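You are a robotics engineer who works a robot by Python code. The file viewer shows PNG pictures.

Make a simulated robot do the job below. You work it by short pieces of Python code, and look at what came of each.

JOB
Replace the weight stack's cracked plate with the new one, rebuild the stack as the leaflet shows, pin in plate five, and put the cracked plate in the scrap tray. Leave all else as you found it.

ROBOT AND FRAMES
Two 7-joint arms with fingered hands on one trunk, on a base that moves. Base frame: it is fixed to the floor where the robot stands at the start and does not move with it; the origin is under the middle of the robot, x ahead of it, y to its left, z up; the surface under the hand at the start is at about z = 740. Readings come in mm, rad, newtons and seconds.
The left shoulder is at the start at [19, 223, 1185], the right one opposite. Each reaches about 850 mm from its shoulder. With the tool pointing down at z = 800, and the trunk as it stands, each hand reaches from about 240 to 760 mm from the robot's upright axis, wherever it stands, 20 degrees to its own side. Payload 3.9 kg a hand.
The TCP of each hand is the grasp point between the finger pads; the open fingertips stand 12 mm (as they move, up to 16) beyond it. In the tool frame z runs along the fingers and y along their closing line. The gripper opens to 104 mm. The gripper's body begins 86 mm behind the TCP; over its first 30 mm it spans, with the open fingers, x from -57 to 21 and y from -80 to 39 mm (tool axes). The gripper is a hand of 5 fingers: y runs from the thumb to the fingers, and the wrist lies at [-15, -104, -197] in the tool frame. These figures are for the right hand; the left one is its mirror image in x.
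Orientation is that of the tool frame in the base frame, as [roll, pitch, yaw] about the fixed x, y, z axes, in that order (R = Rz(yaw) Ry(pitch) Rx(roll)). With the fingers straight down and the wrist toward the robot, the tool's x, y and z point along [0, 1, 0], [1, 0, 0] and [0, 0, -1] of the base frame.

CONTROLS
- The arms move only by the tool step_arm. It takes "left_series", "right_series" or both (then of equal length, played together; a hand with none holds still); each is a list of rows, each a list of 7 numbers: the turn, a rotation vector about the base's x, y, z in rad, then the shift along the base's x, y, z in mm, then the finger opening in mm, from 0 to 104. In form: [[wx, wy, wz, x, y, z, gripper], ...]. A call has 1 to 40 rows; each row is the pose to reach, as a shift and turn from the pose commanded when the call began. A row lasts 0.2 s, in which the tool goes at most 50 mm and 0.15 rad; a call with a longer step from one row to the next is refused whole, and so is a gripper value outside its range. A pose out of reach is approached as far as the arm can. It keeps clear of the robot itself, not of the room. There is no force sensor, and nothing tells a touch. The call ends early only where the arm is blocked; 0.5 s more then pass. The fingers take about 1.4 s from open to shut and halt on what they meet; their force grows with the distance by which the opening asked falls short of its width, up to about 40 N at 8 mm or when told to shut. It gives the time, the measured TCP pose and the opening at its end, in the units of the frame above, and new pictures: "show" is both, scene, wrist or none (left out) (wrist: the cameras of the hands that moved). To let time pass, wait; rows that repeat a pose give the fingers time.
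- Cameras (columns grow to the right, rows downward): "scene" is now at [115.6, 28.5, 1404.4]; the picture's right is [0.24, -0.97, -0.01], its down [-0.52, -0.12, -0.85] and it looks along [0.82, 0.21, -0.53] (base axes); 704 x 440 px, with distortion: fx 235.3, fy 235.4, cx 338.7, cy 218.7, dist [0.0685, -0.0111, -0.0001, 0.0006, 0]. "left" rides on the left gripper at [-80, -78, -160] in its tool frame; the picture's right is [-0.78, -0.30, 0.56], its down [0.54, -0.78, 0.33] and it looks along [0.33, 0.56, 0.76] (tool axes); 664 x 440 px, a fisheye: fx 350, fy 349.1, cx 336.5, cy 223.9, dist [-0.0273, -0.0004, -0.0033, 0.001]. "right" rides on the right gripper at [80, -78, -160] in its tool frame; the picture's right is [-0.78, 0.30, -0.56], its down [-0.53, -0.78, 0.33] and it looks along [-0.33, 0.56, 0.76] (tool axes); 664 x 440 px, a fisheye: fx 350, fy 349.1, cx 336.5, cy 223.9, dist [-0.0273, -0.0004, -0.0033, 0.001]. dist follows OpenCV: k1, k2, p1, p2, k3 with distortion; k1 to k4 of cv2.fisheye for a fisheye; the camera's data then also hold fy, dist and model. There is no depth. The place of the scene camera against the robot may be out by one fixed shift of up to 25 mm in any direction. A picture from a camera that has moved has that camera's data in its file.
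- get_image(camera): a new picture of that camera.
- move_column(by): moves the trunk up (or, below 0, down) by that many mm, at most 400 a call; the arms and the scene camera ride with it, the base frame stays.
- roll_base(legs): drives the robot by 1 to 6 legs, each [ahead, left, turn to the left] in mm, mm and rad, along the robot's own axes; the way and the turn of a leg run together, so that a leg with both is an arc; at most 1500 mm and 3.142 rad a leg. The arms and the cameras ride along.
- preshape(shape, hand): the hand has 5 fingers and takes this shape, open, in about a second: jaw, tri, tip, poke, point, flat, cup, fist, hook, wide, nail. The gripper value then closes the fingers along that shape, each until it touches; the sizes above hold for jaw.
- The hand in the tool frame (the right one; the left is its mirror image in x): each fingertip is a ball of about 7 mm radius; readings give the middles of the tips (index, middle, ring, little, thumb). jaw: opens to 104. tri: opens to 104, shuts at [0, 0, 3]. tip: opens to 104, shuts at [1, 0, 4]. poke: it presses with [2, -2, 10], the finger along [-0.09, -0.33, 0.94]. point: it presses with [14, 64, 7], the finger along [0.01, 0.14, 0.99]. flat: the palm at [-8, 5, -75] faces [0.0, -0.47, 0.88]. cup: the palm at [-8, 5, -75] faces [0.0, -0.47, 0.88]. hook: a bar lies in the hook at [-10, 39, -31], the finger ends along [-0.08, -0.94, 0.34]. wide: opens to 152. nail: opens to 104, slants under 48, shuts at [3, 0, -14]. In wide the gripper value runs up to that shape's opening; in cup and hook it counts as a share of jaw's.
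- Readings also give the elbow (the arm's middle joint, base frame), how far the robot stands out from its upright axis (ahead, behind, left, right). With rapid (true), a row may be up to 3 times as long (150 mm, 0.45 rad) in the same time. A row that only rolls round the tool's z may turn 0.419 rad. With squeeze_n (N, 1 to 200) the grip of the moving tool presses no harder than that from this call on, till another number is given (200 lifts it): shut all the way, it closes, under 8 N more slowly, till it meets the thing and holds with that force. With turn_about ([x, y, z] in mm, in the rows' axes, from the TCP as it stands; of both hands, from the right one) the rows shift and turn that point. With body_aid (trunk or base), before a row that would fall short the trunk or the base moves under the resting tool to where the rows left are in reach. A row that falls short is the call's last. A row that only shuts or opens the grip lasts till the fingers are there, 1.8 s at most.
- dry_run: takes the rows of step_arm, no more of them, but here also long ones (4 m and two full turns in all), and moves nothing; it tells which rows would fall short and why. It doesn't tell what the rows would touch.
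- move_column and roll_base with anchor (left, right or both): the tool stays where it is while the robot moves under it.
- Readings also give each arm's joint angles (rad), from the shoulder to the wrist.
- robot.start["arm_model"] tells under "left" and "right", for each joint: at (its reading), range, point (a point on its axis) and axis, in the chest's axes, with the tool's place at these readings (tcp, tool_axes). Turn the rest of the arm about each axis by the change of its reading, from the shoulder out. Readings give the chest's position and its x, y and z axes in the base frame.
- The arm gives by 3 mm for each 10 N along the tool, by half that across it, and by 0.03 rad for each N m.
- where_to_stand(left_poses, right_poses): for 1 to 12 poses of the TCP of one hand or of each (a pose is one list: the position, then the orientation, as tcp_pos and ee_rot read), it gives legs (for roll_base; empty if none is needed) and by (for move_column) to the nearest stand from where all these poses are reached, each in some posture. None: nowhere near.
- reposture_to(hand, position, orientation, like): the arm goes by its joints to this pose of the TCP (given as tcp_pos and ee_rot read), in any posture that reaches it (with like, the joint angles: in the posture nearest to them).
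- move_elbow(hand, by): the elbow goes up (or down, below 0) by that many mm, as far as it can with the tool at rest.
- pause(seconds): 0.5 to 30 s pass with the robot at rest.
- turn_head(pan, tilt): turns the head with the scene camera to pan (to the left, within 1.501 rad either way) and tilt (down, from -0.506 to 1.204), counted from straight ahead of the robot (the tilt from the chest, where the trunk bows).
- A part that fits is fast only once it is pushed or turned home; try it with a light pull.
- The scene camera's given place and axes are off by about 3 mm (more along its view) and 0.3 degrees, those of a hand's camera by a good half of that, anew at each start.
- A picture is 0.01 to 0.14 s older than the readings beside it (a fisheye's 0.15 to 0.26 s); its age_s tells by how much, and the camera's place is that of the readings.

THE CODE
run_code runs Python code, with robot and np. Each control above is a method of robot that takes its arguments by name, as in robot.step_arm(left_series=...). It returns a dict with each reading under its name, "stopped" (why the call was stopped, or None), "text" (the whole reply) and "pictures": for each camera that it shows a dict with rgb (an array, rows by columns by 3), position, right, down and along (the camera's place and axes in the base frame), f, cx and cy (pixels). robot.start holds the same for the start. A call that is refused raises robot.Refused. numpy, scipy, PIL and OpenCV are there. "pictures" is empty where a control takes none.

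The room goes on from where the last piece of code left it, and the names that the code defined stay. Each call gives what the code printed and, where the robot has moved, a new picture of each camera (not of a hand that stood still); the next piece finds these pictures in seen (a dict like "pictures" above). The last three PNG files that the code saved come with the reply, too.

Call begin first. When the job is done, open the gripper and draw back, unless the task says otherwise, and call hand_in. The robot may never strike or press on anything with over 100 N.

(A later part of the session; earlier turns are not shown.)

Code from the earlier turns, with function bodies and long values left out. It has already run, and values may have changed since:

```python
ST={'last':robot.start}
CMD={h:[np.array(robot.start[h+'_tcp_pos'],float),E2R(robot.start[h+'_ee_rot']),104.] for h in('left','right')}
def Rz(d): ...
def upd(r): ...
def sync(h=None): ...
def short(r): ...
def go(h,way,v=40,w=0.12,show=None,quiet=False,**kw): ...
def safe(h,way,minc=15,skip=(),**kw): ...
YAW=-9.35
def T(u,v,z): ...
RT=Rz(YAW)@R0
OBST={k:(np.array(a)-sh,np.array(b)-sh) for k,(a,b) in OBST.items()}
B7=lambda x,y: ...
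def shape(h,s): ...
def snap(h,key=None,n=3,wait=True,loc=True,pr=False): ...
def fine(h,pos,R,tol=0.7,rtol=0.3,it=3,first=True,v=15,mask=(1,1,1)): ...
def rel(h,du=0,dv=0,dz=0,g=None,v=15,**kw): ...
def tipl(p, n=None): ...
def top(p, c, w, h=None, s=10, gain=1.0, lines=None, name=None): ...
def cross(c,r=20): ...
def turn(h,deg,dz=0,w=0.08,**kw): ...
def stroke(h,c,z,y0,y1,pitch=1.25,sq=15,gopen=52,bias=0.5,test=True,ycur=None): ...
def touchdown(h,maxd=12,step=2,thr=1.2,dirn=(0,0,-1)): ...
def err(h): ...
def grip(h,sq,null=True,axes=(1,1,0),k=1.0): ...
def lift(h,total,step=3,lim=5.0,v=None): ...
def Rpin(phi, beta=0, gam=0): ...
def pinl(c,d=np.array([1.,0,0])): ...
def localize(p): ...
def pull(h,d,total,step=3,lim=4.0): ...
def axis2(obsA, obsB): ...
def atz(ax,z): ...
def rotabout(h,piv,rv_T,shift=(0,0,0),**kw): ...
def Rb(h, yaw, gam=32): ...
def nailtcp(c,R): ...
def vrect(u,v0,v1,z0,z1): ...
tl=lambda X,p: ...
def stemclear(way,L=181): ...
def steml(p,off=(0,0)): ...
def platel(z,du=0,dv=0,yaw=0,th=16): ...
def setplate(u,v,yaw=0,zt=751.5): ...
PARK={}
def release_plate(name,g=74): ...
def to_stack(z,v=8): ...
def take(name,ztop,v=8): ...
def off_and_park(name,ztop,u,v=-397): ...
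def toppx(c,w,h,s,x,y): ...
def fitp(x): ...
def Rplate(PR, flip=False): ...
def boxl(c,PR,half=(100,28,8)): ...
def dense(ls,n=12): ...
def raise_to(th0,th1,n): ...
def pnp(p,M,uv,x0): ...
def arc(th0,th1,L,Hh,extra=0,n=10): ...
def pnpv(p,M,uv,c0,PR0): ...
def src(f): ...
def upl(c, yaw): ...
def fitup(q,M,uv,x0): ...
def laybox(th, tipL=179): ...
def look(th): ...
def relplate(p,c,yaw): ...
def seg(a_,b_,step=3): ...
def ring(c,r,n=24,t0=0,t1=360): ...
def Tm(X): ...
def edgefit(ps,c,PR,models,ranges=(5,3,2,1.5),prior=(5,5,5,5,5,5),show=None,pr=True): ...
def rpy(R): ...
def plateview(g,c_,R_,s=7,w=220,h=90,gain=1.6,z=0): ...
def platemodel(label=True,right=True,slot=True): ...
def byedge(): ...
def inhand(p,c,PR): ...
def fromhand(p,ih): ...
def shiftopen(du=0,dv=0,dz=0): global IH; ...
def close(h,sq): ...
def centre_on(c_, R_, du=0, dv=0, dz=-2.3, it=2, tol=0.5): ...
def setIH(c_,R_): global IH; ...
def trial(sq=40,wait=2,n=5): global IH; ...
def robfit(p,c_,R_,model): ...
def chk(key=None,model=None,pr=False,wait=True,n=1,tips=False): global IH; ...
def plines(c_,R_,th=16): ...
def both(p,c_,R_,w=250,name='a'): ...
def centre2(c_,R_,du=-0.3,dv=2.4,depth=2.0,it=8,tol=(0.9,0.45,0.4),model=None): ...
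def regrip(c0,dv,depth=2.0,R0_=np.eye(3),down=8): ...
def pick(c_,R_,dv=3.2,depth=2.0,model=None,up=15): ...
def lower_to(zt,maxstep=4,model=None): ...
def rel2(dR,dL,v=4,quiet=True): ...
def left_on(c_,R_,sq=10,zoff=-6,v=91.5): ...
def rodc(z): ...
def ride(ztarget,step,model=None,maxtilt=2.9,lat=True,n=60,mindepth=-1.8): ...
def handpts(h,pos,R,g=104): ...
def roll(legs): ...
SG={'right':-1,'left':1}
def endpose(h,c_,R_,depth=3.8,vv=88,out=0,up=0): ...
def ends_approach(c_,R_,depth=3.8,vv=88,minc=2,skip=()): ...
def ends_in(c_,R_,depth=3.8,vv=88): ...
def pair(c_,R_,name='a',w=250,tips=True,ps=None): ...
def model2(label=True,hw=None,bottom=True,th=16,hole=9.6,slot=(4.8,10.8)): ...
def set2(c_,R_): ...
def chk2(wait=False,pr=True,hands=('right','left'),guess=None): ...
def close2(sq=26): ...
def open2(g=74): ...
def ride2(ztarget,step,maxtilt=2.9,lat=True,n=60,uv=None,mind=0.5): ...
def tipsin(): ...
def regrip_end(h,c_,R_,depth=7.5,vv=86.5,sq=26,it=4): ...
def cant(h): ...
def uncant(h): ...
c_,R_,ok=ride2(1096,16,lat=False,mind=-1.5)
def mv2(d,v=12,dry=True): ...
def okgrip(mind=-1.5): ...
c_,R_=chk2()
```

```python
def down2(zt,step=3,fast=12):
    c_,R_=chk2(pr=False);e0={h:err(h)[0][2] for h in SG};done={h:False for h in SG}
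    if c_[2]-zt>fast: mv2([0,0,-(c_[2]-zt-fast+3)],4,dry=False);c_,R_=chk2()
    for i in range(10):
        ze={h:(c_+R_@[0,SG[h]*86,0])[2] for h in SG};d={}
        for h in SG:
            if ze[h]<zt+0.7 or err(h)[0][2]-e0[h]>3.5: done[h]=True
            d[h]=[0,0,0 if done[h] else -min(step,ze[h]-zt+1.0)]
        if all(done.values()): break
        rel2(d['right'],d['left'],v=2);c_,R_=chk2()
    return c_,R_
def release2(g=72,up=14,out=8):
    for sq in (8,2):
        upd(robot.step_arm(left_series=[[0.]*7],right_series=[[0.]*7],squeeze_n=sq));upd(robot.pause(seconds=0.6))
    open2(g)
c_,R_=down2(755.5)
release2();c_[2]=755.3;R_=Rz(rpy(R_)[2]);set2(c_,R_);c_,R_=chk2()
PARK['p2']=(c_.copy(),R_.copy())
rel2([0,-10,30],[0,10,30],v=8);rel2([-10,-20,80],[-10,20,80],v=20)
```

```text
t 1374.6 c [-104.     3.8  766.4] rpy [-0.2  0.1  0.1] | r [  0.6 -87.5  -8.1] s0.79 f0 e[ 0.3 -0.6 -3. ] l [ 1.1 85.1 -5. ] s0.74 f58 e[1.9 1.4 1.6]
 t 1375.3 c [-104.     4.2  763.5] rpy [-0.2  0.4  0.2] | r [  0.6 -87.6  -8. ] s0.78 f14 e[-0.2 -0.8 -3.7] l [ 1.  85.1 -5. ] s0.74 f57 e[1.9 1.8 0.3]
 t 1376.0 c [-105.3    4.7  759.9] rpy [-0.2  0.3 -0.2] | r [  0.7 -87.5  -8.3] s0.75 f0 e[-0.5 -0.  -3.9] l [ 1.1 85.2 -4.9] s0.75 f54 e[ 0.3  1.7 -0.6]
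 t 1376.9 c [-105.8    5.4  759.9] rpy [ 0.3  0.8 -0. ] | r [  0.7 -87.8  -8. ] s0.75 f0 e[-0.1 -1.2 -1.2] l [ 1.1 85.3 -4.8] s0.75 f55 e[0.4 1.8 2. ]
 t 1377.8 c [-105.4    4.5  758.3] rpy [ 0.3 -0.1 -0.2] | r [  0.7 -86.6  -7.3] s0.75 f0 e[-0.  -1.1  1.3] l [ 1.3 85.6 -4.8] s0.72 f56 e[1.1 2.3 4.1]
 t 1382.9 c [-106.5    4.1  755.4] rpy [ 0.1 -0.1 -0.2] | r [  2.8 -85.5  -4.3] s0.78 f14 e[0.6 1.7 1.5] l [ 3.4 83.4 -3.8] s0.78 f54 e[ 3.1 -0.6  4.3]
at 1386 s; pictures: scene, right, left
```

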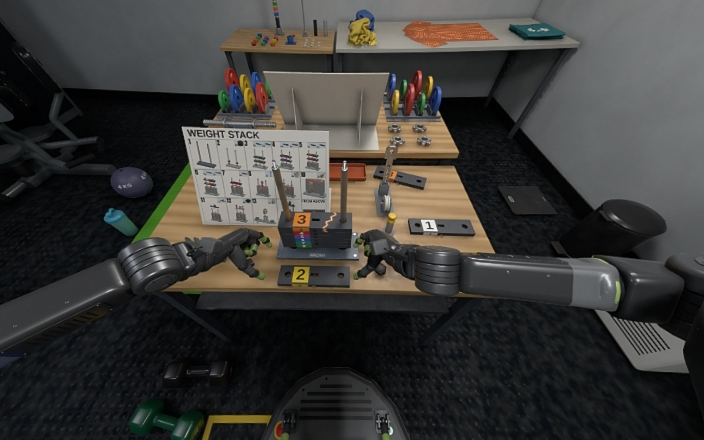

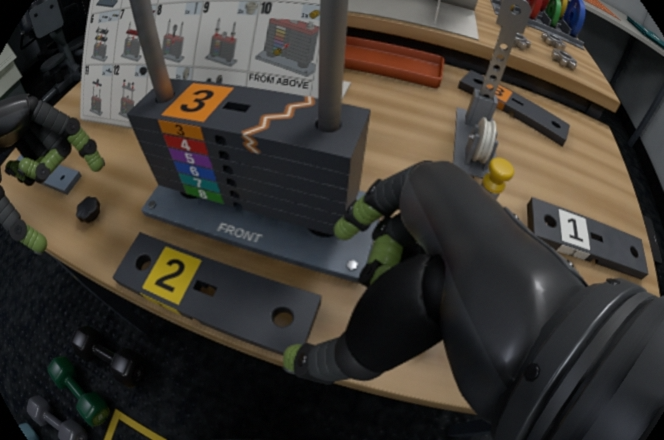

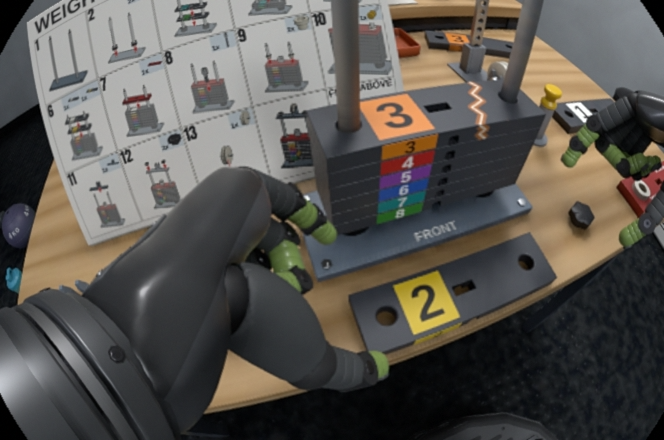

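```python
OBST['plates']=(np.array([-29,-100,750.]),np.array([29,100,871.]))
OBST['front']=(np.array([-136,-97,739.]),np.array([-77,105,756.]))
def ride2(ztarget,step,maxtilt=2.9,lat=True,n=60,uv=(0.2,0.05),mind=0.5,flim=7):
    c_,R_=chk2()
    for i in range(n):
        d=ztarget-c_[2];r_=rpy(R_)
        if ST['sc']<0.35 or abs(r_[0])>maxtilt or abs(r_[1])>3 or max(t[2] for t in ST['tip'].values())>mind or max(abs(t[1]) for t in ST['tip'].values())>95: print('STOP check');return c_,R_,False
        if any(abs(err(h)[0][2]-ST['e0'+h][0][2])>flim for h in SG): print('STOP force');return c_,R_,False
        if abs(d)<1.5: return c_,R_,True
        s=np.sign(d)*min(step if abs(r_[0])<1.8 else 2,abs(d));D={}
        for h in SG:
            hole=c_+R_@[0,SG[h]*75,-8];eu=uv[0]-hole[0];ev=uv[1]-(c_+R_@[0,0,-8])[1]
            eu=np.clip(1.3*eu,-1.2,1.2) if abs(eu)>0.45 and lat else 0;ev=np.clip(1.5*ev,-1.2,1.2) if abs(ev)>0.4 and lat else 0
            zl=-0.6*np.radians(r_[0])*86*SG[h] if abs(r_[0])>0.5 else 0
            D[h]=[eu,ev,s+zl]
        rel2(D['right'],D['left'],v=max(2,min(7,step/3)))
        c_,R_=chk2()
    return c_,R_,False
def ends_in2(c_,R_,depth=6,vv=86.5,it=5):
    set2(c_,R_)
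    for i in range(it+1):
        c_,R_=chk2()
        if ST['sc']<0.4: raise RuntimeError('poor fit')
        e={h:R_@(np.array([0.7,SG[h]*vv,-depth])-ST['tip'][h]) for h in SG}
        bad={h:np.any(np.abs(e[h])>[0.9,1.3,0.7]) for h in SG}
        if not any(bad.values()) or i==it: break
        rel2(*[e[h]*(0.92 if i==0 else 0.75)*bad[h] for h in ('right','left')],v=4);set2(c_,R_)
    return c_,R_
c_=np.array([0.2,0.1,871.2]);R_=np.eye(3)
ends_approach(c_,R_,6,86.5);c_,R_=ends_in2(c_,R_,6)
close2(26);c_,R_=chk2();tipsin()
if abs(rpy(R_)[1])<1.3 and ST['sc']>0.4: c_,R_,ok=ride2(886,4)
pair(c_,R_);
```

```text
min clear 4 at [ -75.8  -113.62  876.06]
clear {'plates': (4, 0), 'rodR': (29, 0)}
every row is in reach
 fine right feat 76 err [ 0.85  0.49 -3.09] rot [ 0.1   0.02 -0.07]
 fine right feat 66 err [ 0.75 -0.31 -0.94] rot [ 0.1   0.05 -0.11]
min clear 7 at [-77.13 116.47 874.7 ]
clear {'plates': (7, 0), 'rodL': (32, 0)}
every row is in reach
 fine left feat 94 err [3.15 1.81 1.12] rot [-0.06  0.18  0.18]
 fine left feat 95 err [ 0.37 -0.02 -0.65] rot [-0.09  0.17  0.18]
 t 1395.6 c [ -0.9   0.5 871.3] rpy [ 0.  -0.4 -0.2] | r [  3.4 -94.7   4.9] s0.69 f48 e[ 2.8 -1.1 -4.3] l [ 1.7 94.5  7.8] s0.63 f95 e[1.4 1.3 0.7]
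 t 1398.0 c [ -0.7   0.6 871.3] rpy [ 0.  -0.6 -0.1] | r [ -0.4 -88.1  -4.6] s0.63 f44 e[ 0.2 -0.4 -3.8] l [ 1.  87.8 -6.3] s0.61 f88 e[ 2.7  1.5 -1. ]
 t 1399.3 c [ -0.9   0.6 871.4] rpy [-0.  -0.7 -0.2] | r [  0.2 -86.5  -4.6] s0.63 f48 e[ 1.4  0.2 -2.4] l [ 1.5 85.9 -6.7] s0.62 f86 e[ 3.   1.8 -0.4]
 t 1400.1 c [ -0.8   0.6 871.3] rpy [-0.  -0.6 -0.2] | r [  0.3 -86.4  -5.7] s0.68 f48 e[ 0.1 -1.9 -3.1] l [ 1.6 85.9 -7. ] s0.60 f86 e[ 3.   1.8 -0.4]
 t 1401.1 c [ -0.8   0.6 871.3] rpy [ 0.  -0.6 -0.2] | r [  0.2 -86.9  -5.7] s0.67 f48 e[ 0.1 -2.  -3.2] l [ 1.3 86.4 -5.7] s0.61 f89 e[ 4.2  1.  -0.5]
 closed right 45.3 defl [0.68 2.04 1.  ] [[-2.1, 32.1, 4.0], [-1.0, -33.7, 3.3]]
 closed left 46.9 defl [-0.08 -0.11 -0.1 ] [[0.3, 32.4, 3.9], [0.1, -32.8, 3.5]]
 t 1404.3 c [ -0.7   0.5 871.3] rpy [ 0.  -0.6 -0.2] | r [  0.2 -85.8  -5.5] s0.66 f47 e[ 0.8  0.  -2.2] l [ 1.2 86.4 -5.5] s0.59 f89 e[ 4.2  0.9 -0.6]
right 45.3 tool [[-2.1, 32.1, 4.0], [-1.0, -33.7, 3.3]] plate [[32.3, -84.9, -10.2], [-33.5, -85.2, -8.5]]
left 46.9 tool [[0.3, 32.4, 3.9], [0.1, -32.8, 3.5]] plate [[33.5, 84.6, -9.3], [-31.7, 84.4, -8.2]]
 t 1404.3 c [ -0.7   0.5 871.3] rpy [ 0.  -0.7 -0.2] | r [  0.2 -85.8  -5.5] s0.68 f47 e[ 0.8  0.  -2.2] l [ 0.9 86.6 -5. ] s0.58 f89 e[ 4.2  0.9 -0.6]
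 t 1405.2 c [ -0.9   0.3 871.4] rpy [ 0.2 -0.4  0.3] | r [  0.7 -85.7  -5.2] s0.65 f53 e[ 0.5  0.7 -7. ] l [ 0.8 86.6 -4.3] s0.62 f89 e[ 1.6  0.6 -3.7]
 t 1406.1 c [  0.   -0.6 875. ] rpy [ 1.2 -0.5  0.1] | r [  0.5 -85.3  -4.5] s0.71 f48 e[ 0.7  0.4 -8.3] l [ 1.5 86.2 -5. ] s0.64 f91 e[ 2.2 -0.4 -2.5]
 t 1407.0 c [ -0.   -0.6 877.3] rpy [ 0.3 -0.5  0.1] | r [  1.2 -85.3  -4.3] s0.75 f46 e[ 0.1 -0.3 -7.4] l [ 1.7 85.6 -5.7] s0.69 f91 e[ 2.3 -0.1 -3.2]
 t 1408.1 c [ -0.1   0.6 882.3] rpy [ 0.3 -0.5  0. ] | r [  1.1 -85.3  -4.3] s0.72 f42 e[ 1.4 -1.  -7.5] l [ 1.3 86.2 -4.5] s0.66 f92 e[ 2.2 -0.1 -3.3]
 t 1408.9 c [ -0.   -0.1 885.4] rpy [ 0.4 -0.4 -0. ] | r [  1.  -85.6  -3.7] s0.73 f62 e[ 0.8 -0.4 -7.5] l [ 1.6 86.1 -5.1] s0.66 f92 e[ 2.4 -0.  -2.7]
at 1409 s; pictures: scene, right, left, a.png
```

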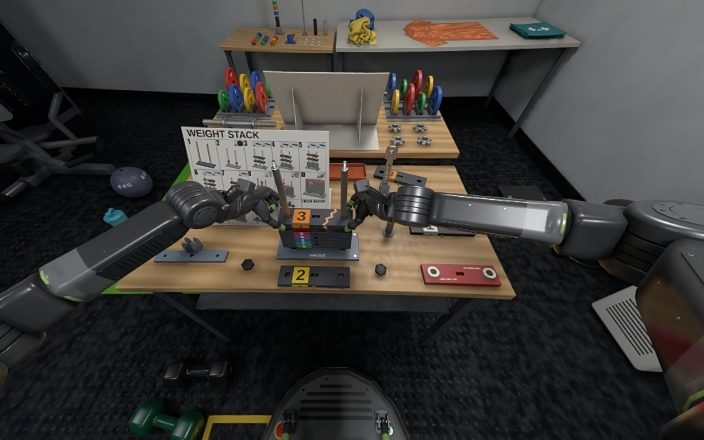

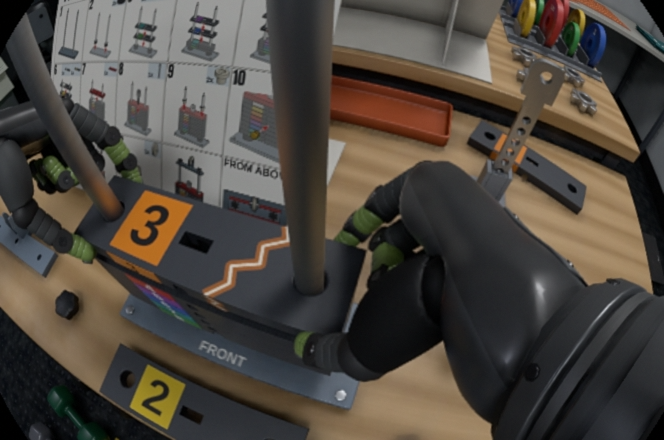

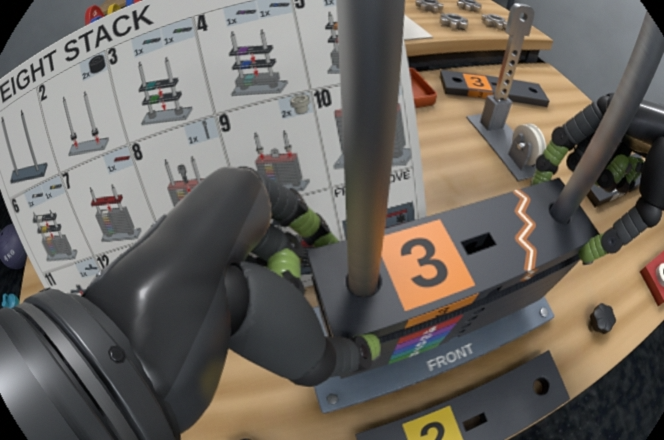

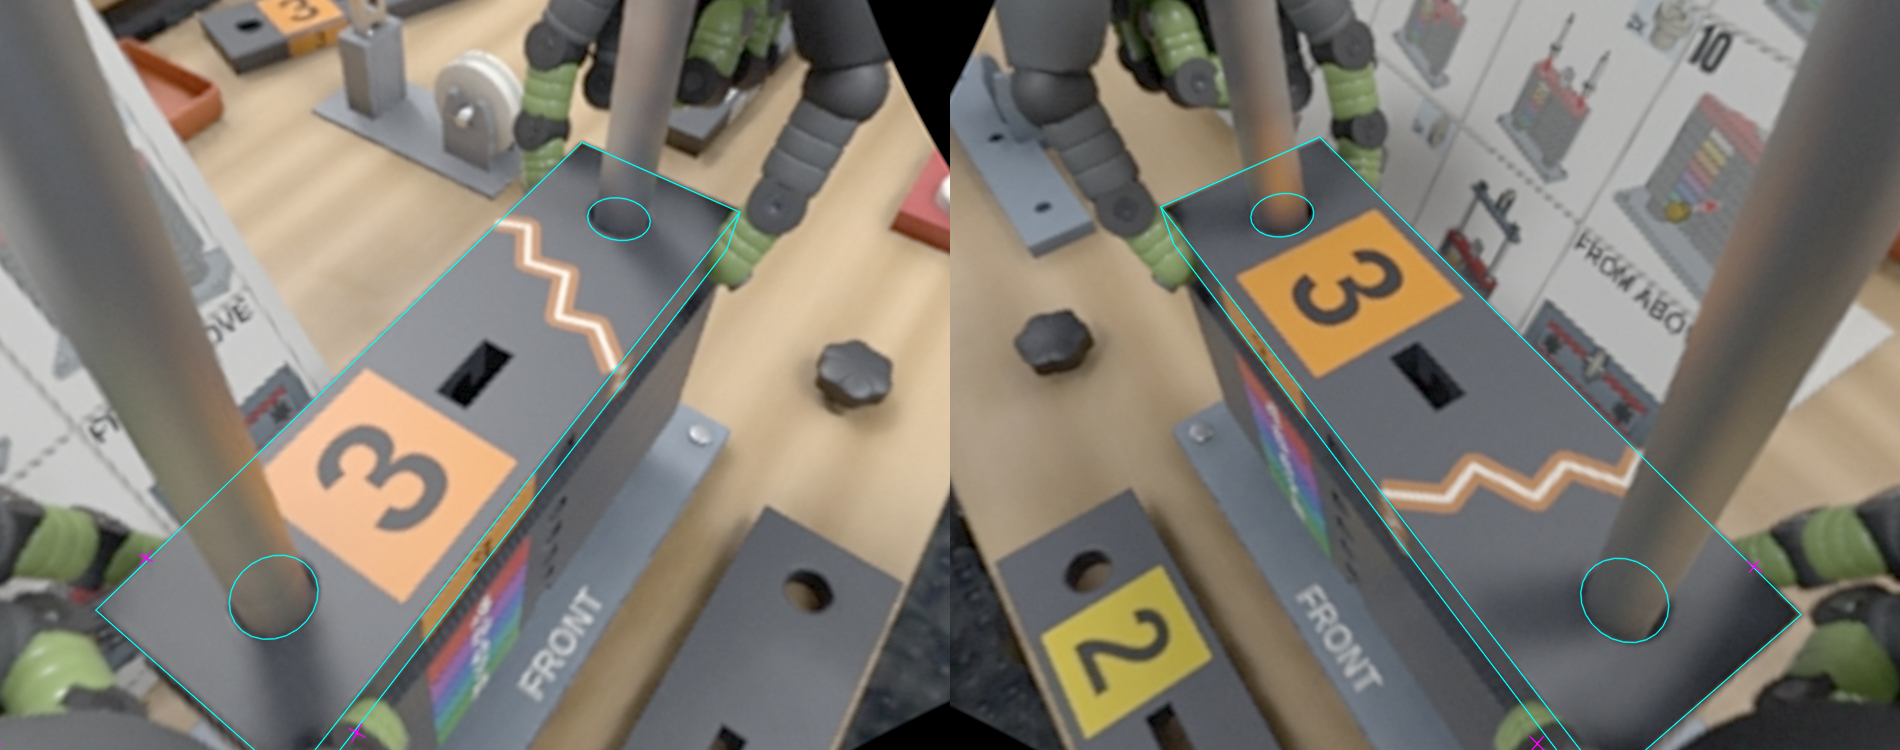

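```python
c_,R_,ok=ride2(1036,25,mind=-1.0,flim=8);tipsin();print(ok)
```

```text
t 1409.4 c [ -0.1  -0.3 886. ] rpy [ 0.3 -0.4 -0. ] | r [  0.9 -85.6  -3.5] s0.72 f63 e[ 0.8 -0.6 -7.1] l [ 1.8 85.8 -5.2] s0.66 f92 e[ 2.5 -0.1 -2.4]
 t 1410.7 c [  0.1   0.3 909.6] rpy [ 0.9 -0.4 -0.1] | r [  0.9 -85.9  -3.1] s0.68 f43 e[ 1.4 -0.4 -8.4] l [ 1.4 86.4 -3.7] s0.62 f88 e[ 2.2 -0.2 -0.6]
 t 1411.9 c [  0.1   0.6 937.4] rpy [-0.4 -0.7  0. ] | r [  1.1 -85.8  -2.9] s0.73 f47 e[ 0.7  0.2 -3.4] l [ 1.7 86.  -4. ] s0.63 f86 e[ 2.6  0.7 -1.5]
 t 1413.1 c [  0.2  -0.  961.7] rpy [-1.4 -0.5 -0. ] | r [  1.3 -86.   -2.9] s0.69 f61 e[ 1.3  0.1 -3.3] l [ 1.7 85.9 -4.1] s0.67 f84 e[1.8 0.7 0.2]
 t 1414.4 c [  0.2   0.1 987.3] rpy [-0.2 -0.4  0.1] | r [  1.1 -86.1  -2.2] s0.72 f63 e[ 1.7  0.8 -3.3] l [ 1.6 85.6 -3.5] s0.67 f72 e[ 1.7  0.4 -1.8]
 t 1415.7 c [   0.1   -0.3 1012.7] rpy [ 0.2 -0.5  0. ] | r [  1.4 -86.   -2.3] s0.75 f58 e[ 1.  -0.1 -3.5] l [ 1.7 85.9 -3.5] s0.67 f60 e[ 1.7  1.1 -1.5]
 t 1417.0 c [   0.2   -0.4 1036.8] rpy [ 0.8 -0.7  0. ] | r [  1.2 -85.9  -1.4] s0.77 f63 e[ 1.5  1.9 -3. ] l [ 1.8 87.1 -3.8] s0.74 f50 e[3.5 1.5 0.5]
right 43.4 tool [[-1.9, 31.1, 3.1], [-2.0, -34.9, 3.4]] plate [[32.3, -85.9, -5.4], [-33.7, -85.7, -4.9]]
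left 45.3 tool [[-2.2, 33.0, 4.8], [0.9, -32.4, 3.4]] plate [[34.8, 82.8, -6.9], [-30.6, 85.7, -6.9]]
True
at 1417 s; pictures: scene, right, left
```

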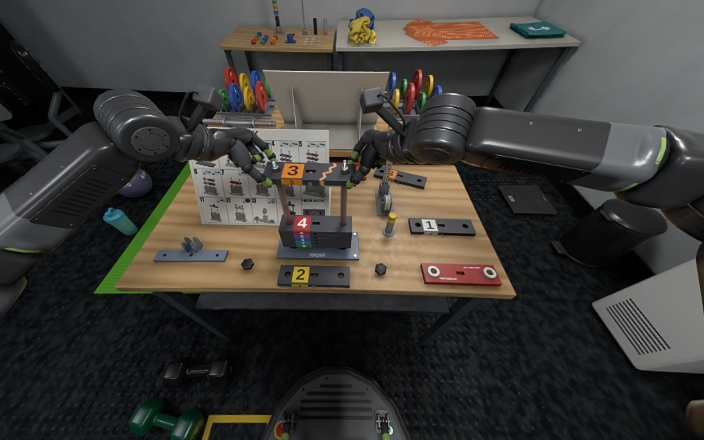

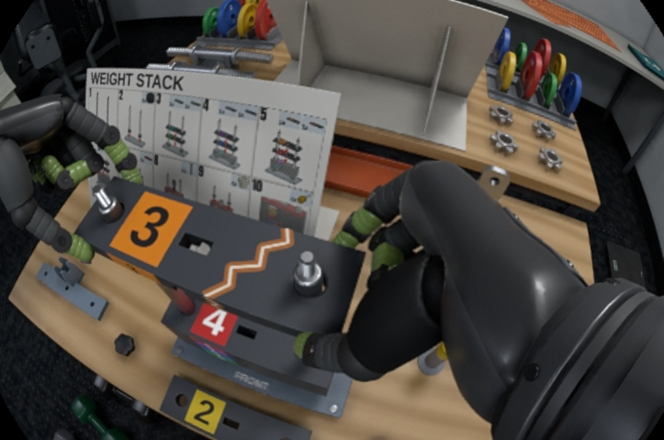

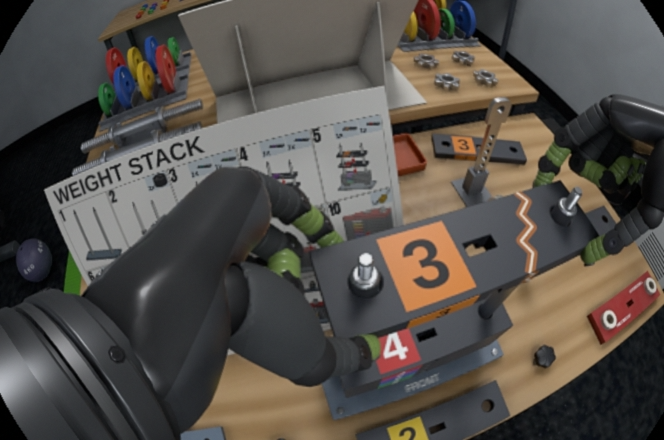

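```python
c_,R_=cant('right')
c_,R_=regrip_end('right',c_,R_,depth=7)
c_,R_=uncant('right');tipsin()
```

```text
t 1418.2 c [   0.2   -0.4 1033.7] rpy [ 3.  -0.6 -0. ] | r [  0.9 -86.   -1.2] s0.77 f60 e[ 1.6  0.3 -3.1] l [ 1.5 87.9 -3.1] s0.75 f48 e[3.2 2.2 0.3]
 t 1419.4 c [   0.2   -0.3 1032.6] rpy [ 3.8 -0.6 -0. ] | r [  1.  -85.8  -1. ] s0.78 f65 e[-0.   1.  -2.8] l [ 1.6 88.  -3.5] s0.75 f48 e[2.4 2.  1.4]
  end moved -2.3
 t 1420.5 c [   0.    -0.4 1031.2] rpy [4.1 0.1 0.2] | r [  0.7 -86.7  -1.2] s0.78 f67 e[ 0.6  0.5 -2.7] l [ 1.7 86.6 -2.6] s0.74 f51 e[2.  1.5 0.9]
  end moved -1.8
 t 1421.5 c [  -0.    -0.4 1031.2] rpy [4.1 0.2 0.2] | r [  0.8 -87.   -1.7] s0.78 f67 e[-0.  -0.4 -0.1] l [ 1.7 86.6 -2.6] s0.72 f51 e[2.  1.5 0.9]
  end moved -0.1
 t 1424.5 c [   0.    -0.5 1030.9] rpy [4.1 0.2 0.2] | r [  1.3 -86.9  -4.3] s0.78 f54 e[ 0.7 -0.9 -2.6] l [ 1.7 86.4 -2.3] s0.72 f51 e[3.9 0.1 0. ]
 t 1425.8 c [  -0.1   -0.4 1030.9] rpy [4.1 0.3 0.2] | r [  0.6 -85.7  -6.9] s0.78 f58 e[ 1.4  1.2 -4.4] l [ 1.6 86.3 -2.1] s0.70 f51 e[3.8 0.  0.1]
 t 1426.5 c [  -0.2   -0.3 1031.1] rpy [4.1 0.3 0.2] | r [  0.7 -86.1  -6.9] s0.78 f55 e[ 1.5  1.4 -4.5] l [ 1.7 86.3 -2.1] s0.73 f51 e[3.8 0.  0.1]
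 closed 45.0 2 [-0.06  2.17 -3.4 ]
 t 1429.6 c [  -0.1   -0.3 1031.1] rpy [4.1 0.1 0.2] | r [  0.8 -85.2  -6.7] s0.79 f60 e[-0.1  2.2 -3.4] l [ 1.6 86.3 -2.1] s0.74 f51 e[3.8 0.  0. ]
right 45.0 tool [[-2.0, 31.0, 4.2], [-1.4, -34.9, 2.7]] plate [[31.8, -84.9, -11.4], [-34.1, -85.1, -9.7]]
left 44.2 tool [[1.2, 31.7, 3.8], [1.2, -33.5, 2.9]] plate [[33.3, 84.8, -5.9], [-31.9, 85.8, -5.1]]
 t 1430.5 c [  -0.    -0.4 1030.9] rpy [4.1 0.2 0.2] | r [  0.8 -85.3  -6.4] s0.79 f64 e[-0.1  2.1 -7.9] l [ 1.8 86.4 -2.4] s0.71 f51 e[ 3.9  0.1 -0.1]
 t 1431.5 c [   0.1   -0.3 1033.5] rpy [2.1 0.2 0. ] | r [  0.8 -85.3  -6.3] s0.78 f69 e[ 0.   1.2 -6.3] l [ 1.5 86.3 -1.9] s0.72 f51 e[ 4.1  1.  -0.3]
 t 1432.4 c [  -0.    -0.6 1034.8] rpy [ 0.9  0.2 -0.1] | r [  0.8 -85.4  -6.3] s0.81 f60 e[-0.4  1.6 -7.1] l [ 1.9 86.  -2.8] s0.71 f52 e[ 4.2  0.9 -0.4]
 t 1433.0 c [   0.3   -0.5 1035.4] rpy [ 0.5 -0.1 -0. ] | r [  1.1 -85.2  -6.5] s0.78 f66 e[ 1.1  2.  -9.1] l [ 1.9 85.8 -2.5] s0.68 f52 e[ 4.3  0.8 -0.3]
right 43.9 tool [[-2.0, 31.0, 4.2], [-1.4, -34.9, 2.7]] plate [[32.1, -84.5, -11.2], [-33.8, -85.0, -9.4]]
left 44.4 tool [[0.8, 32.6, 4.2], [1.2, -33.5, 2.9]] plate [[34.5, 84.0, -6.4], [-31.6, 85.3, -5.6]]
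at 1433 s; pictures: scene, right
```

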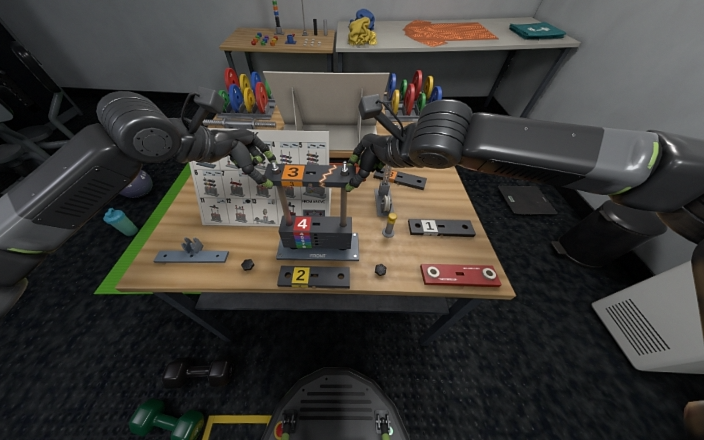

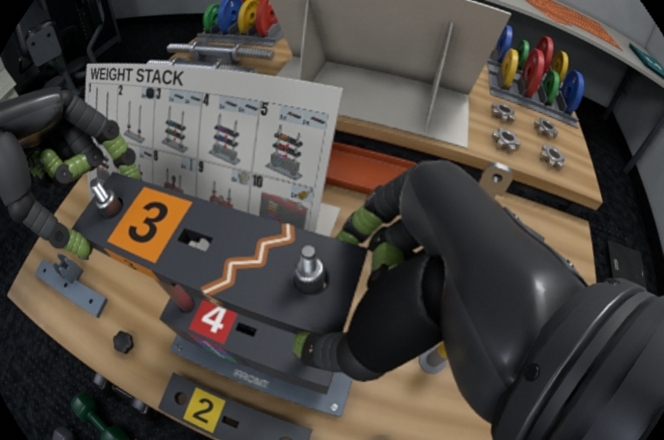

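```python
for h in SG: ST['e0'+h]=err(h)
c_,R_,ok=ride2(1098,20,lat=False,mind=-0.8);tipsin()
if ok and abs(rpy(R_)[0])<2 and c_[2]>1094:
    mv2([-75,2,2],10);c_,R_=chk2();okgrip(-0.5)
    t=PARK['p2'][0];mv2([t[0]-c_[0]+1,t[1]-c_[1],-150],14);c_,R_=chk2();okgrip(-0.5)
    mv2([t[0]-c_[0]+1,t[1]-c_[1],792-c_[2]],14);c_,R_=chk2();tipsin()
pair(c_,R_,w=400);
```

```text
t 1433.0 c [   0.2   -0.5 1035.4] rpy [ 0.5 -0.1 -0. ] | r [  1.1 -85.2  -6.5] s0.78 f66 e[ 1.1  2.  -9.1] l [ 1.9 85.8 -2.5] s0.69 f52 e[ 4.3  0.8 -0.3]
 t 1434.3 c [  -0.1   -0.1 1056.5] rpy [-0.7  0.  -0. ] | r [  0.9 -85.   -6.4] s0.74 f65 e[ 0.7  1.4 -6.1] l [ 2.  85.9 -2.7] s0.70 f48 e[ 2.2  0.4 -0.5]
 t 1435.6 c [   0.    -1.2 1074.3] rpy [-0.3  0.4  0.3] | r [  1.  -84.9  -6.4] s0.74 f54 e[ 0.8  0.5 -7.1] l [ 2.1 85.9 -3. ] s0.67 f39 e[ 1.4 -0.9 -0.7]
 t 1436.6 c [   0.7   -0.5 1095.4] rpy [-0.6  0.   0.4] | r [  0.9 -84.9  -6.3] s0.72 f56 e[ 3.7  1.2 -7.3] l [ 2.  85.8 -2.9] s0.64 f33 e[ 1.3 -0.8 -2.3]
 t 1437.3 c [   1.7   -0.8 1097.5] rpy [ 0.2 -0.   0.6] | r [  0.9 -84.8  -6.3] s0.70 f51 e[ 2.8  0.4 -8.2] l [ 2.1 85.7 -3. ] s0.66 f31 e[ 3.5 -0.7 -2.8]
right 44.2 tool [[-2.0, 31.0, 4.2], [-1.9, -35.3, 3.6]] plate [[31.9, -84.4, -11.0], [-34.4, -84.1, -10.2]]
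left 44.3 tool [[0.8, 32.6, 4.2], [1.2, -33.5, 2.9]] plate [[34.7, 83.7, -6.9], [-31.4, 85.5, -6.2]]
 t 1439.8 c [ -73.7    1.5 1103.9] rpy [-1.7 -0.   0.2] | r [  1.2 -84.7  -6.7] s0.72 f76 e[ 3.1  2.  -2.6] l [ 2.2 85.5 -3.2] s0.65 f53 e[ 3.9 -0.5  0.3]
 t 1443.4 c [-106.5    4.5  952.9] rpy [-0.7 -0.1  0.6] | r [  0.9 -85.   -6. ] s0.67 f109 e[ 1.8  1.7 -3.8] l [ 1.7 85.8 -1.8] s0.67 f109 e[ 2.   1.2 -0.8]
 t 1446.9 c [-107.1    3.1  791.7] rpy [-1.1  0.  -0.1] | r [  1.4 -84.8  -6.8] s0.74 f29 e[-0.1  0.2 -2.5] l [ 1.8 85.7 -2. ] s0.71 f70 e[ 1.6  0.7 -0.6]
right 44.0 tool [[-1.7, 31.0, 3.6], [-1.9, -35.3, 3.6]] plate [[32.4, -84.1, -10.5], [-33.9, -84.4, -11.1]]
left 44.4 tool [[0.4, 33.2, 4.0], [1.6, -34.7, 2.9]] plate [[35.0, 83.9, -5.6], [-32.9, 85.5, -5.3]]
at 1447 s; pictures: scene, right, left, a.png
```

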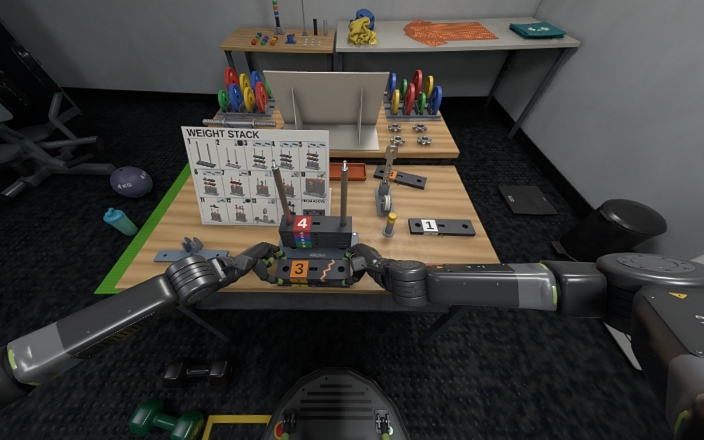

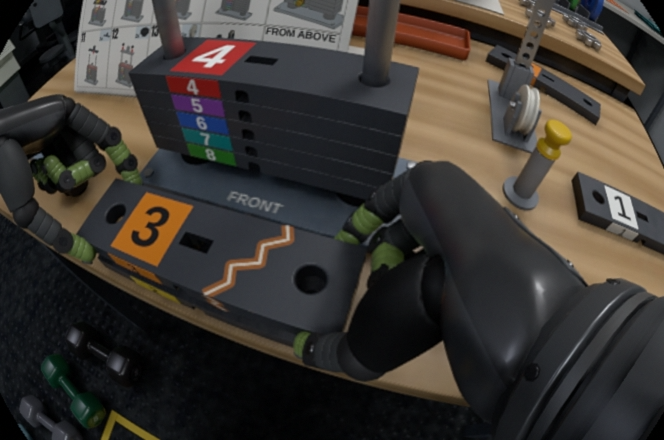

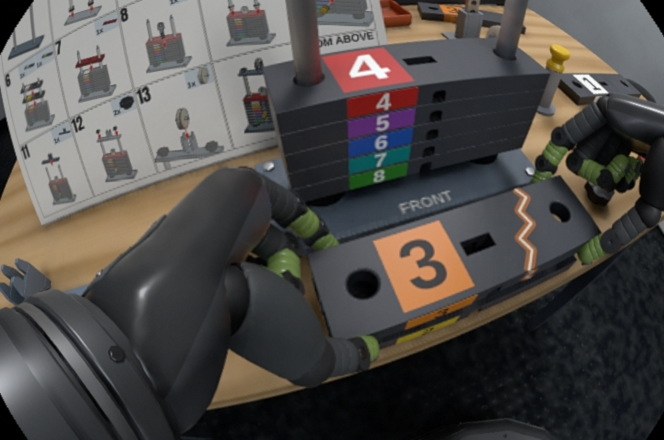

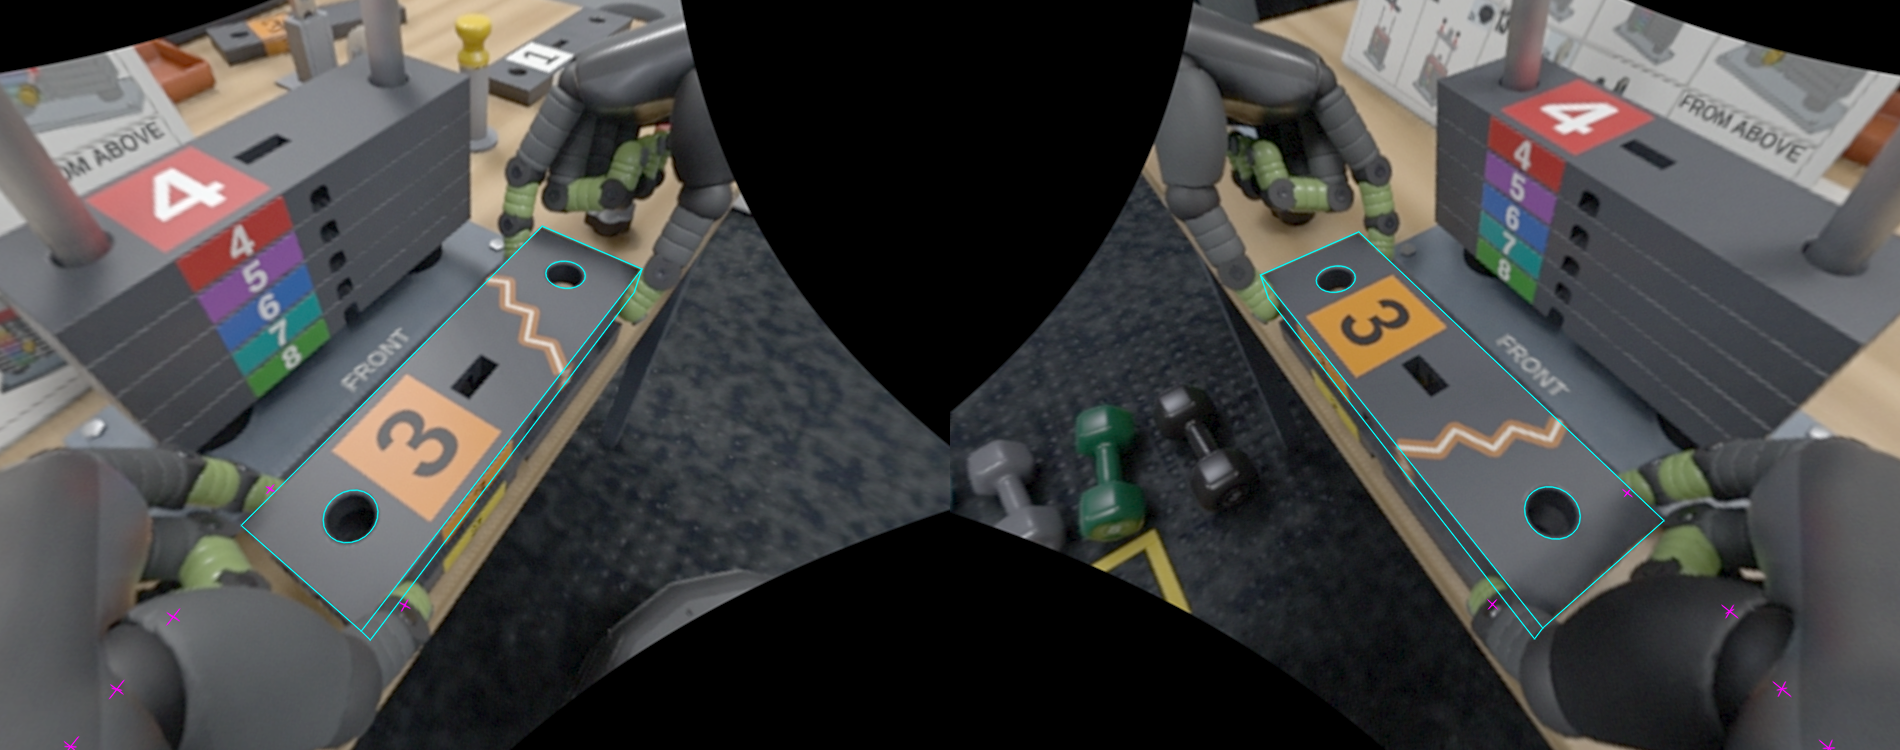

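```python
OBST['plates']=(np.array([-29,-100,750.]),np.array([29,100,855.]))
c_,R_=down2(771.4)
release2();c_[2]=771.3;R_=Rz(rpy(R_)[2]);set2(c_,R_);c_,R_=chk2()
OBST['front']=(np.array([-136,-97,739.]),np.array([-77,105,772.]))
rel2([0,-10,30],[0,10,30],v=8);rel2([-10,-10,60],[-10,90,100],v=20)
safe('right',[(T(-125,-40,870),RT)],v=20,minc=10)
shape('right','jaw');go('right',[(None,None,74)],quiet=True)
safe('right',[(T(c_[0],c_[1]+2.3,800),RT),(T(c_[0],c_[1]+2.3,780),RT,74,8)],v=20,minc=0)
setIH(c_,R_);p,c_,R_=chk();both(p,c_,R_);
```

```text
t 1448.7 c [-105.6    2.6  780.3] rpy [-1.7 -0.2 -0. ] | r [  1.5 -84.7  -7.4] s0.71 f23 e[ 0.9  0.6 -1.7] l [ 2.  85.5 -2.4] s0.72 f64 e[ 1.9 -0.8 -0.3]
 t 1449.6 c [-106.     3.2  778.1] rpy [-1.2  0.  -0.1] | r [  1.4 -84.9  -7.1] s0.75 f17 e[ 0.3  0.1 -3. ] l [ 1.9 85.7 -2.2] s0.70 f63 e[2.3 0.1 0.1]
 t 1450.6 c [-106.7    3.5  775.2] rpy [-1.2 -0.1  0.4] | r [  1.5 -85.   -7.3] s0.70 f21 e[ 0.9  0.5 -2.1] l [ 1.7 86.  -1.6] s0.69 f62 e[1.1 0.3 0.3]
 t 1451.4 c [-105.6    3.3  772. ] rpy [-1.2 -0.4  0.6] | r [  1.4 -84.7  -7.2] s0.67 f20 e[ 1.3 -0.1 -3.1] l [ 1.7 85.9 -1.9] s0.70 f61 e[1.6 0.6 1.8]
 t 1451.9 c [-106.4    3.3  771.4] rpy [-0.3 -0.3  0.3] | r [  1.3 -85.1  -6.8] s0.69 f20 e[ 0.3  0.8 -3. ] l [ 1.6 86.1 -1.6] s0.69 f61 e[1.3 0.7 1.6]
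 t 1457.2 c [-106.7    3.5  770.9] rpy [ 0.1 -0.2  0.5] | r [  0.4 -85.5  -8.2] s0.66 f18 e[-0.3  0.1 -2.8] l [ 1.  86.3 -1.5] s0.71 f61 e[0.8 1.6 1.4]
min clear 37 at [-116.97  -95.06  859.51]
clear {'plates': (37, 0), 'rodR': (52, 7)}
every row is in reach
right t 1462.4 T [-123.28  -39.71  867.4 ] err [ 1.72  0.29 -2.6 ] rot [-0.06 -0.03 -0.03] g 74.8 q [ 1.37  0.27 -1.79  2.03  0.62 -1.6   1.86]
min clear 6 at [-106.74    5.78  780.  ]
clear {'table': (27, 1), 'base': (21, 1), 'plates': (16, 7), 'rodR': (48, 8), 'front': (6, 1)}
every row is in reach
right t 1466.7 T [-104.78    6.71  778.3 ] err [ 1.96  0.93 -1.7 ] rot [ 0.06 -0.03  0.08] g 74.7 q [ 1.23  0.11 -1.89  1.71  0.5  -1.44  1.87]
 t 1467.7 c [-106.2    1.8  770.9] rpy [-0.3 -0.9  0.3] | hand [-1.1 -3.7 -8.3] [-0.4 -0.8  0.2] score 0.69 feat 0 err [ 2.   0.5 -1.9]
at 1468 s; pictures: scene, right, left, a.png
```

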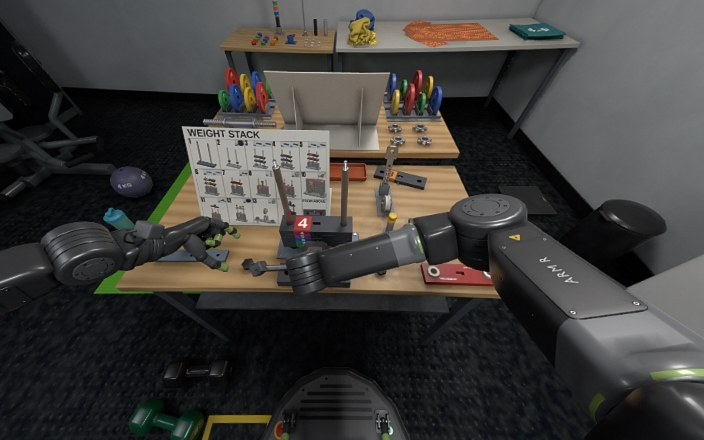

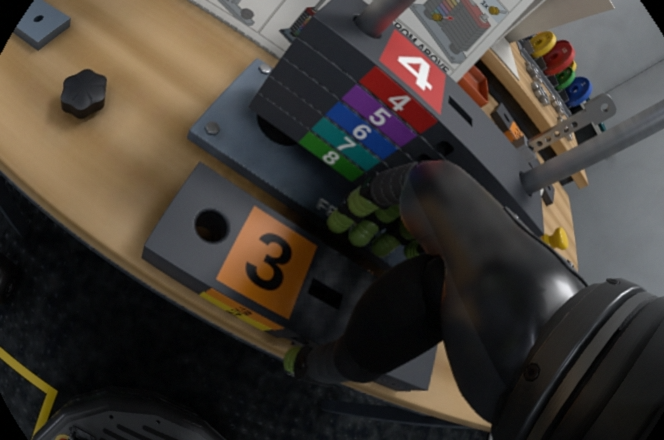

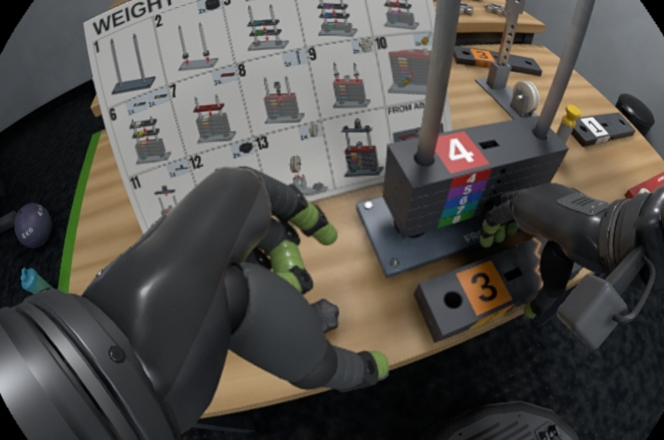

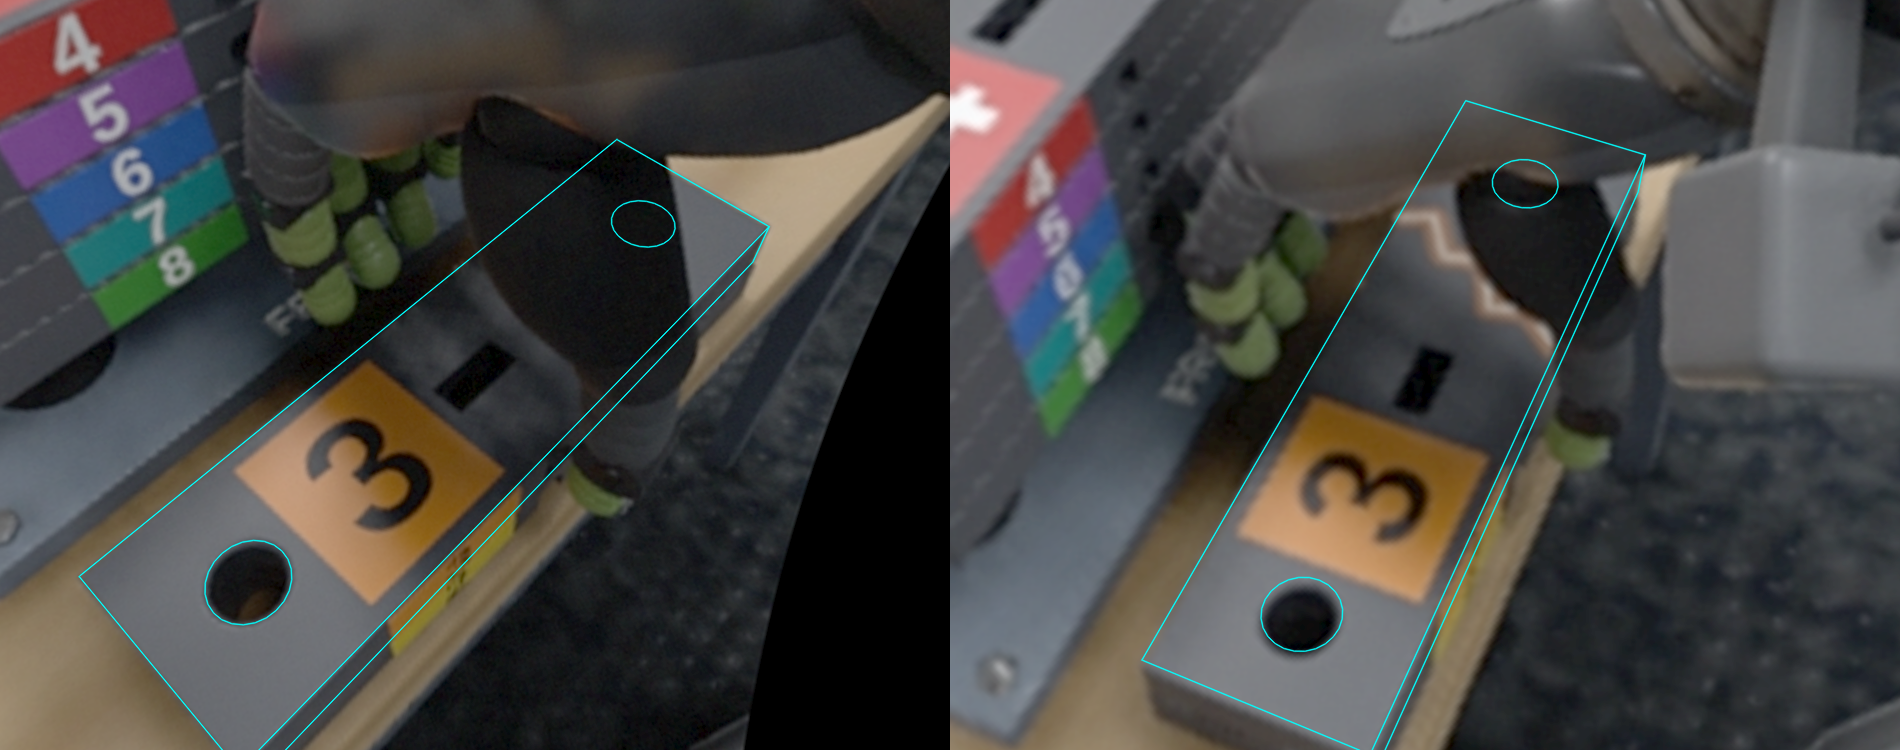

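```python
rel('right',-0.8,-1.2,-9.5,v=4,quiet=True);setIH(c_,R_)
p,c_,R_=pick(c_,R_,dv=2.4,depth=2.0,up=18)
```

```text
t 1469.7 c [-105.4    3.5  770.4] rpy [-0.1 -1.1  0.3] | hand [ 0.8 -2.7  1.2] [-0.4 -1.   0.2] score 0.68 feat 0 err [ 1.2 -0.5 -2.5] 
 t 1471.3 c [-106.1    2.2  772. ] rpy [-0.2 -0.9  0.3] | hand [ 1.3 -1.5  2.1] [-0.4 -0.8  0.2] score 0.72 feat 0 err [ 0.3  0.  -3. ] 
 t 1472.6 c [-105.5    2.1  770.3] rpy [-0.3 -0.9  0.3] | hand [-0.  -2.4  1.9] [-0.4 -0.9  0.2] score 0.65 feat 0 err [ 0.8  0.4 -2.3] 
 closed 41.3 1 [ 1.51  0.25 -2.87]
 t 1476.6 c [-106.     3.4  769.8] rpy [ 0.  -0.5 -0.6] | hand [ 0.4 -2.   2.7] [-0.2 -0.2 -1. ] score 0.62 feat 0 err [ 1.5  0.3 -2.9] [[4.6, 31.4, 4.4], [-11.5, 32.6, 4.5], [0.0, -32.6, 3.4]]
[[1.1, -0.3, -3.1], [0.3, -2.1, -5.5], [-1.2, -1.7, -3.6], [-0.8, -0.8, -1.6], [0.9, 0.2, -0.8], [0.1, -0.3, -2.7]]
 t 1482.5 c [-106.4    4.5  786.5] rpy [-1.3  0.7 -0.4] | hand [ 0.6 -1.7  2.1] [-1.6  0.7 -0.5] score 0.63 feat 0 err [ 1.1 -0.  -5. ] [[5.9, 31.6, 3.6], [-10.2, 32.5, 4.5], [-0.2, -33.5, 2.0]]
[-27.1  32.8  -0.1]
 t 1484.5 c [-106.5    5.2  786.5] rpy [-1.1  0.6 -1.8] | hand [ 0.5 -1.   2. ] [-1.3  0.6 -1.9] score 0.67 feat 0 err [ 1.1 -0.  -5.1]
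at 1485 s; pictures: scene, right
```

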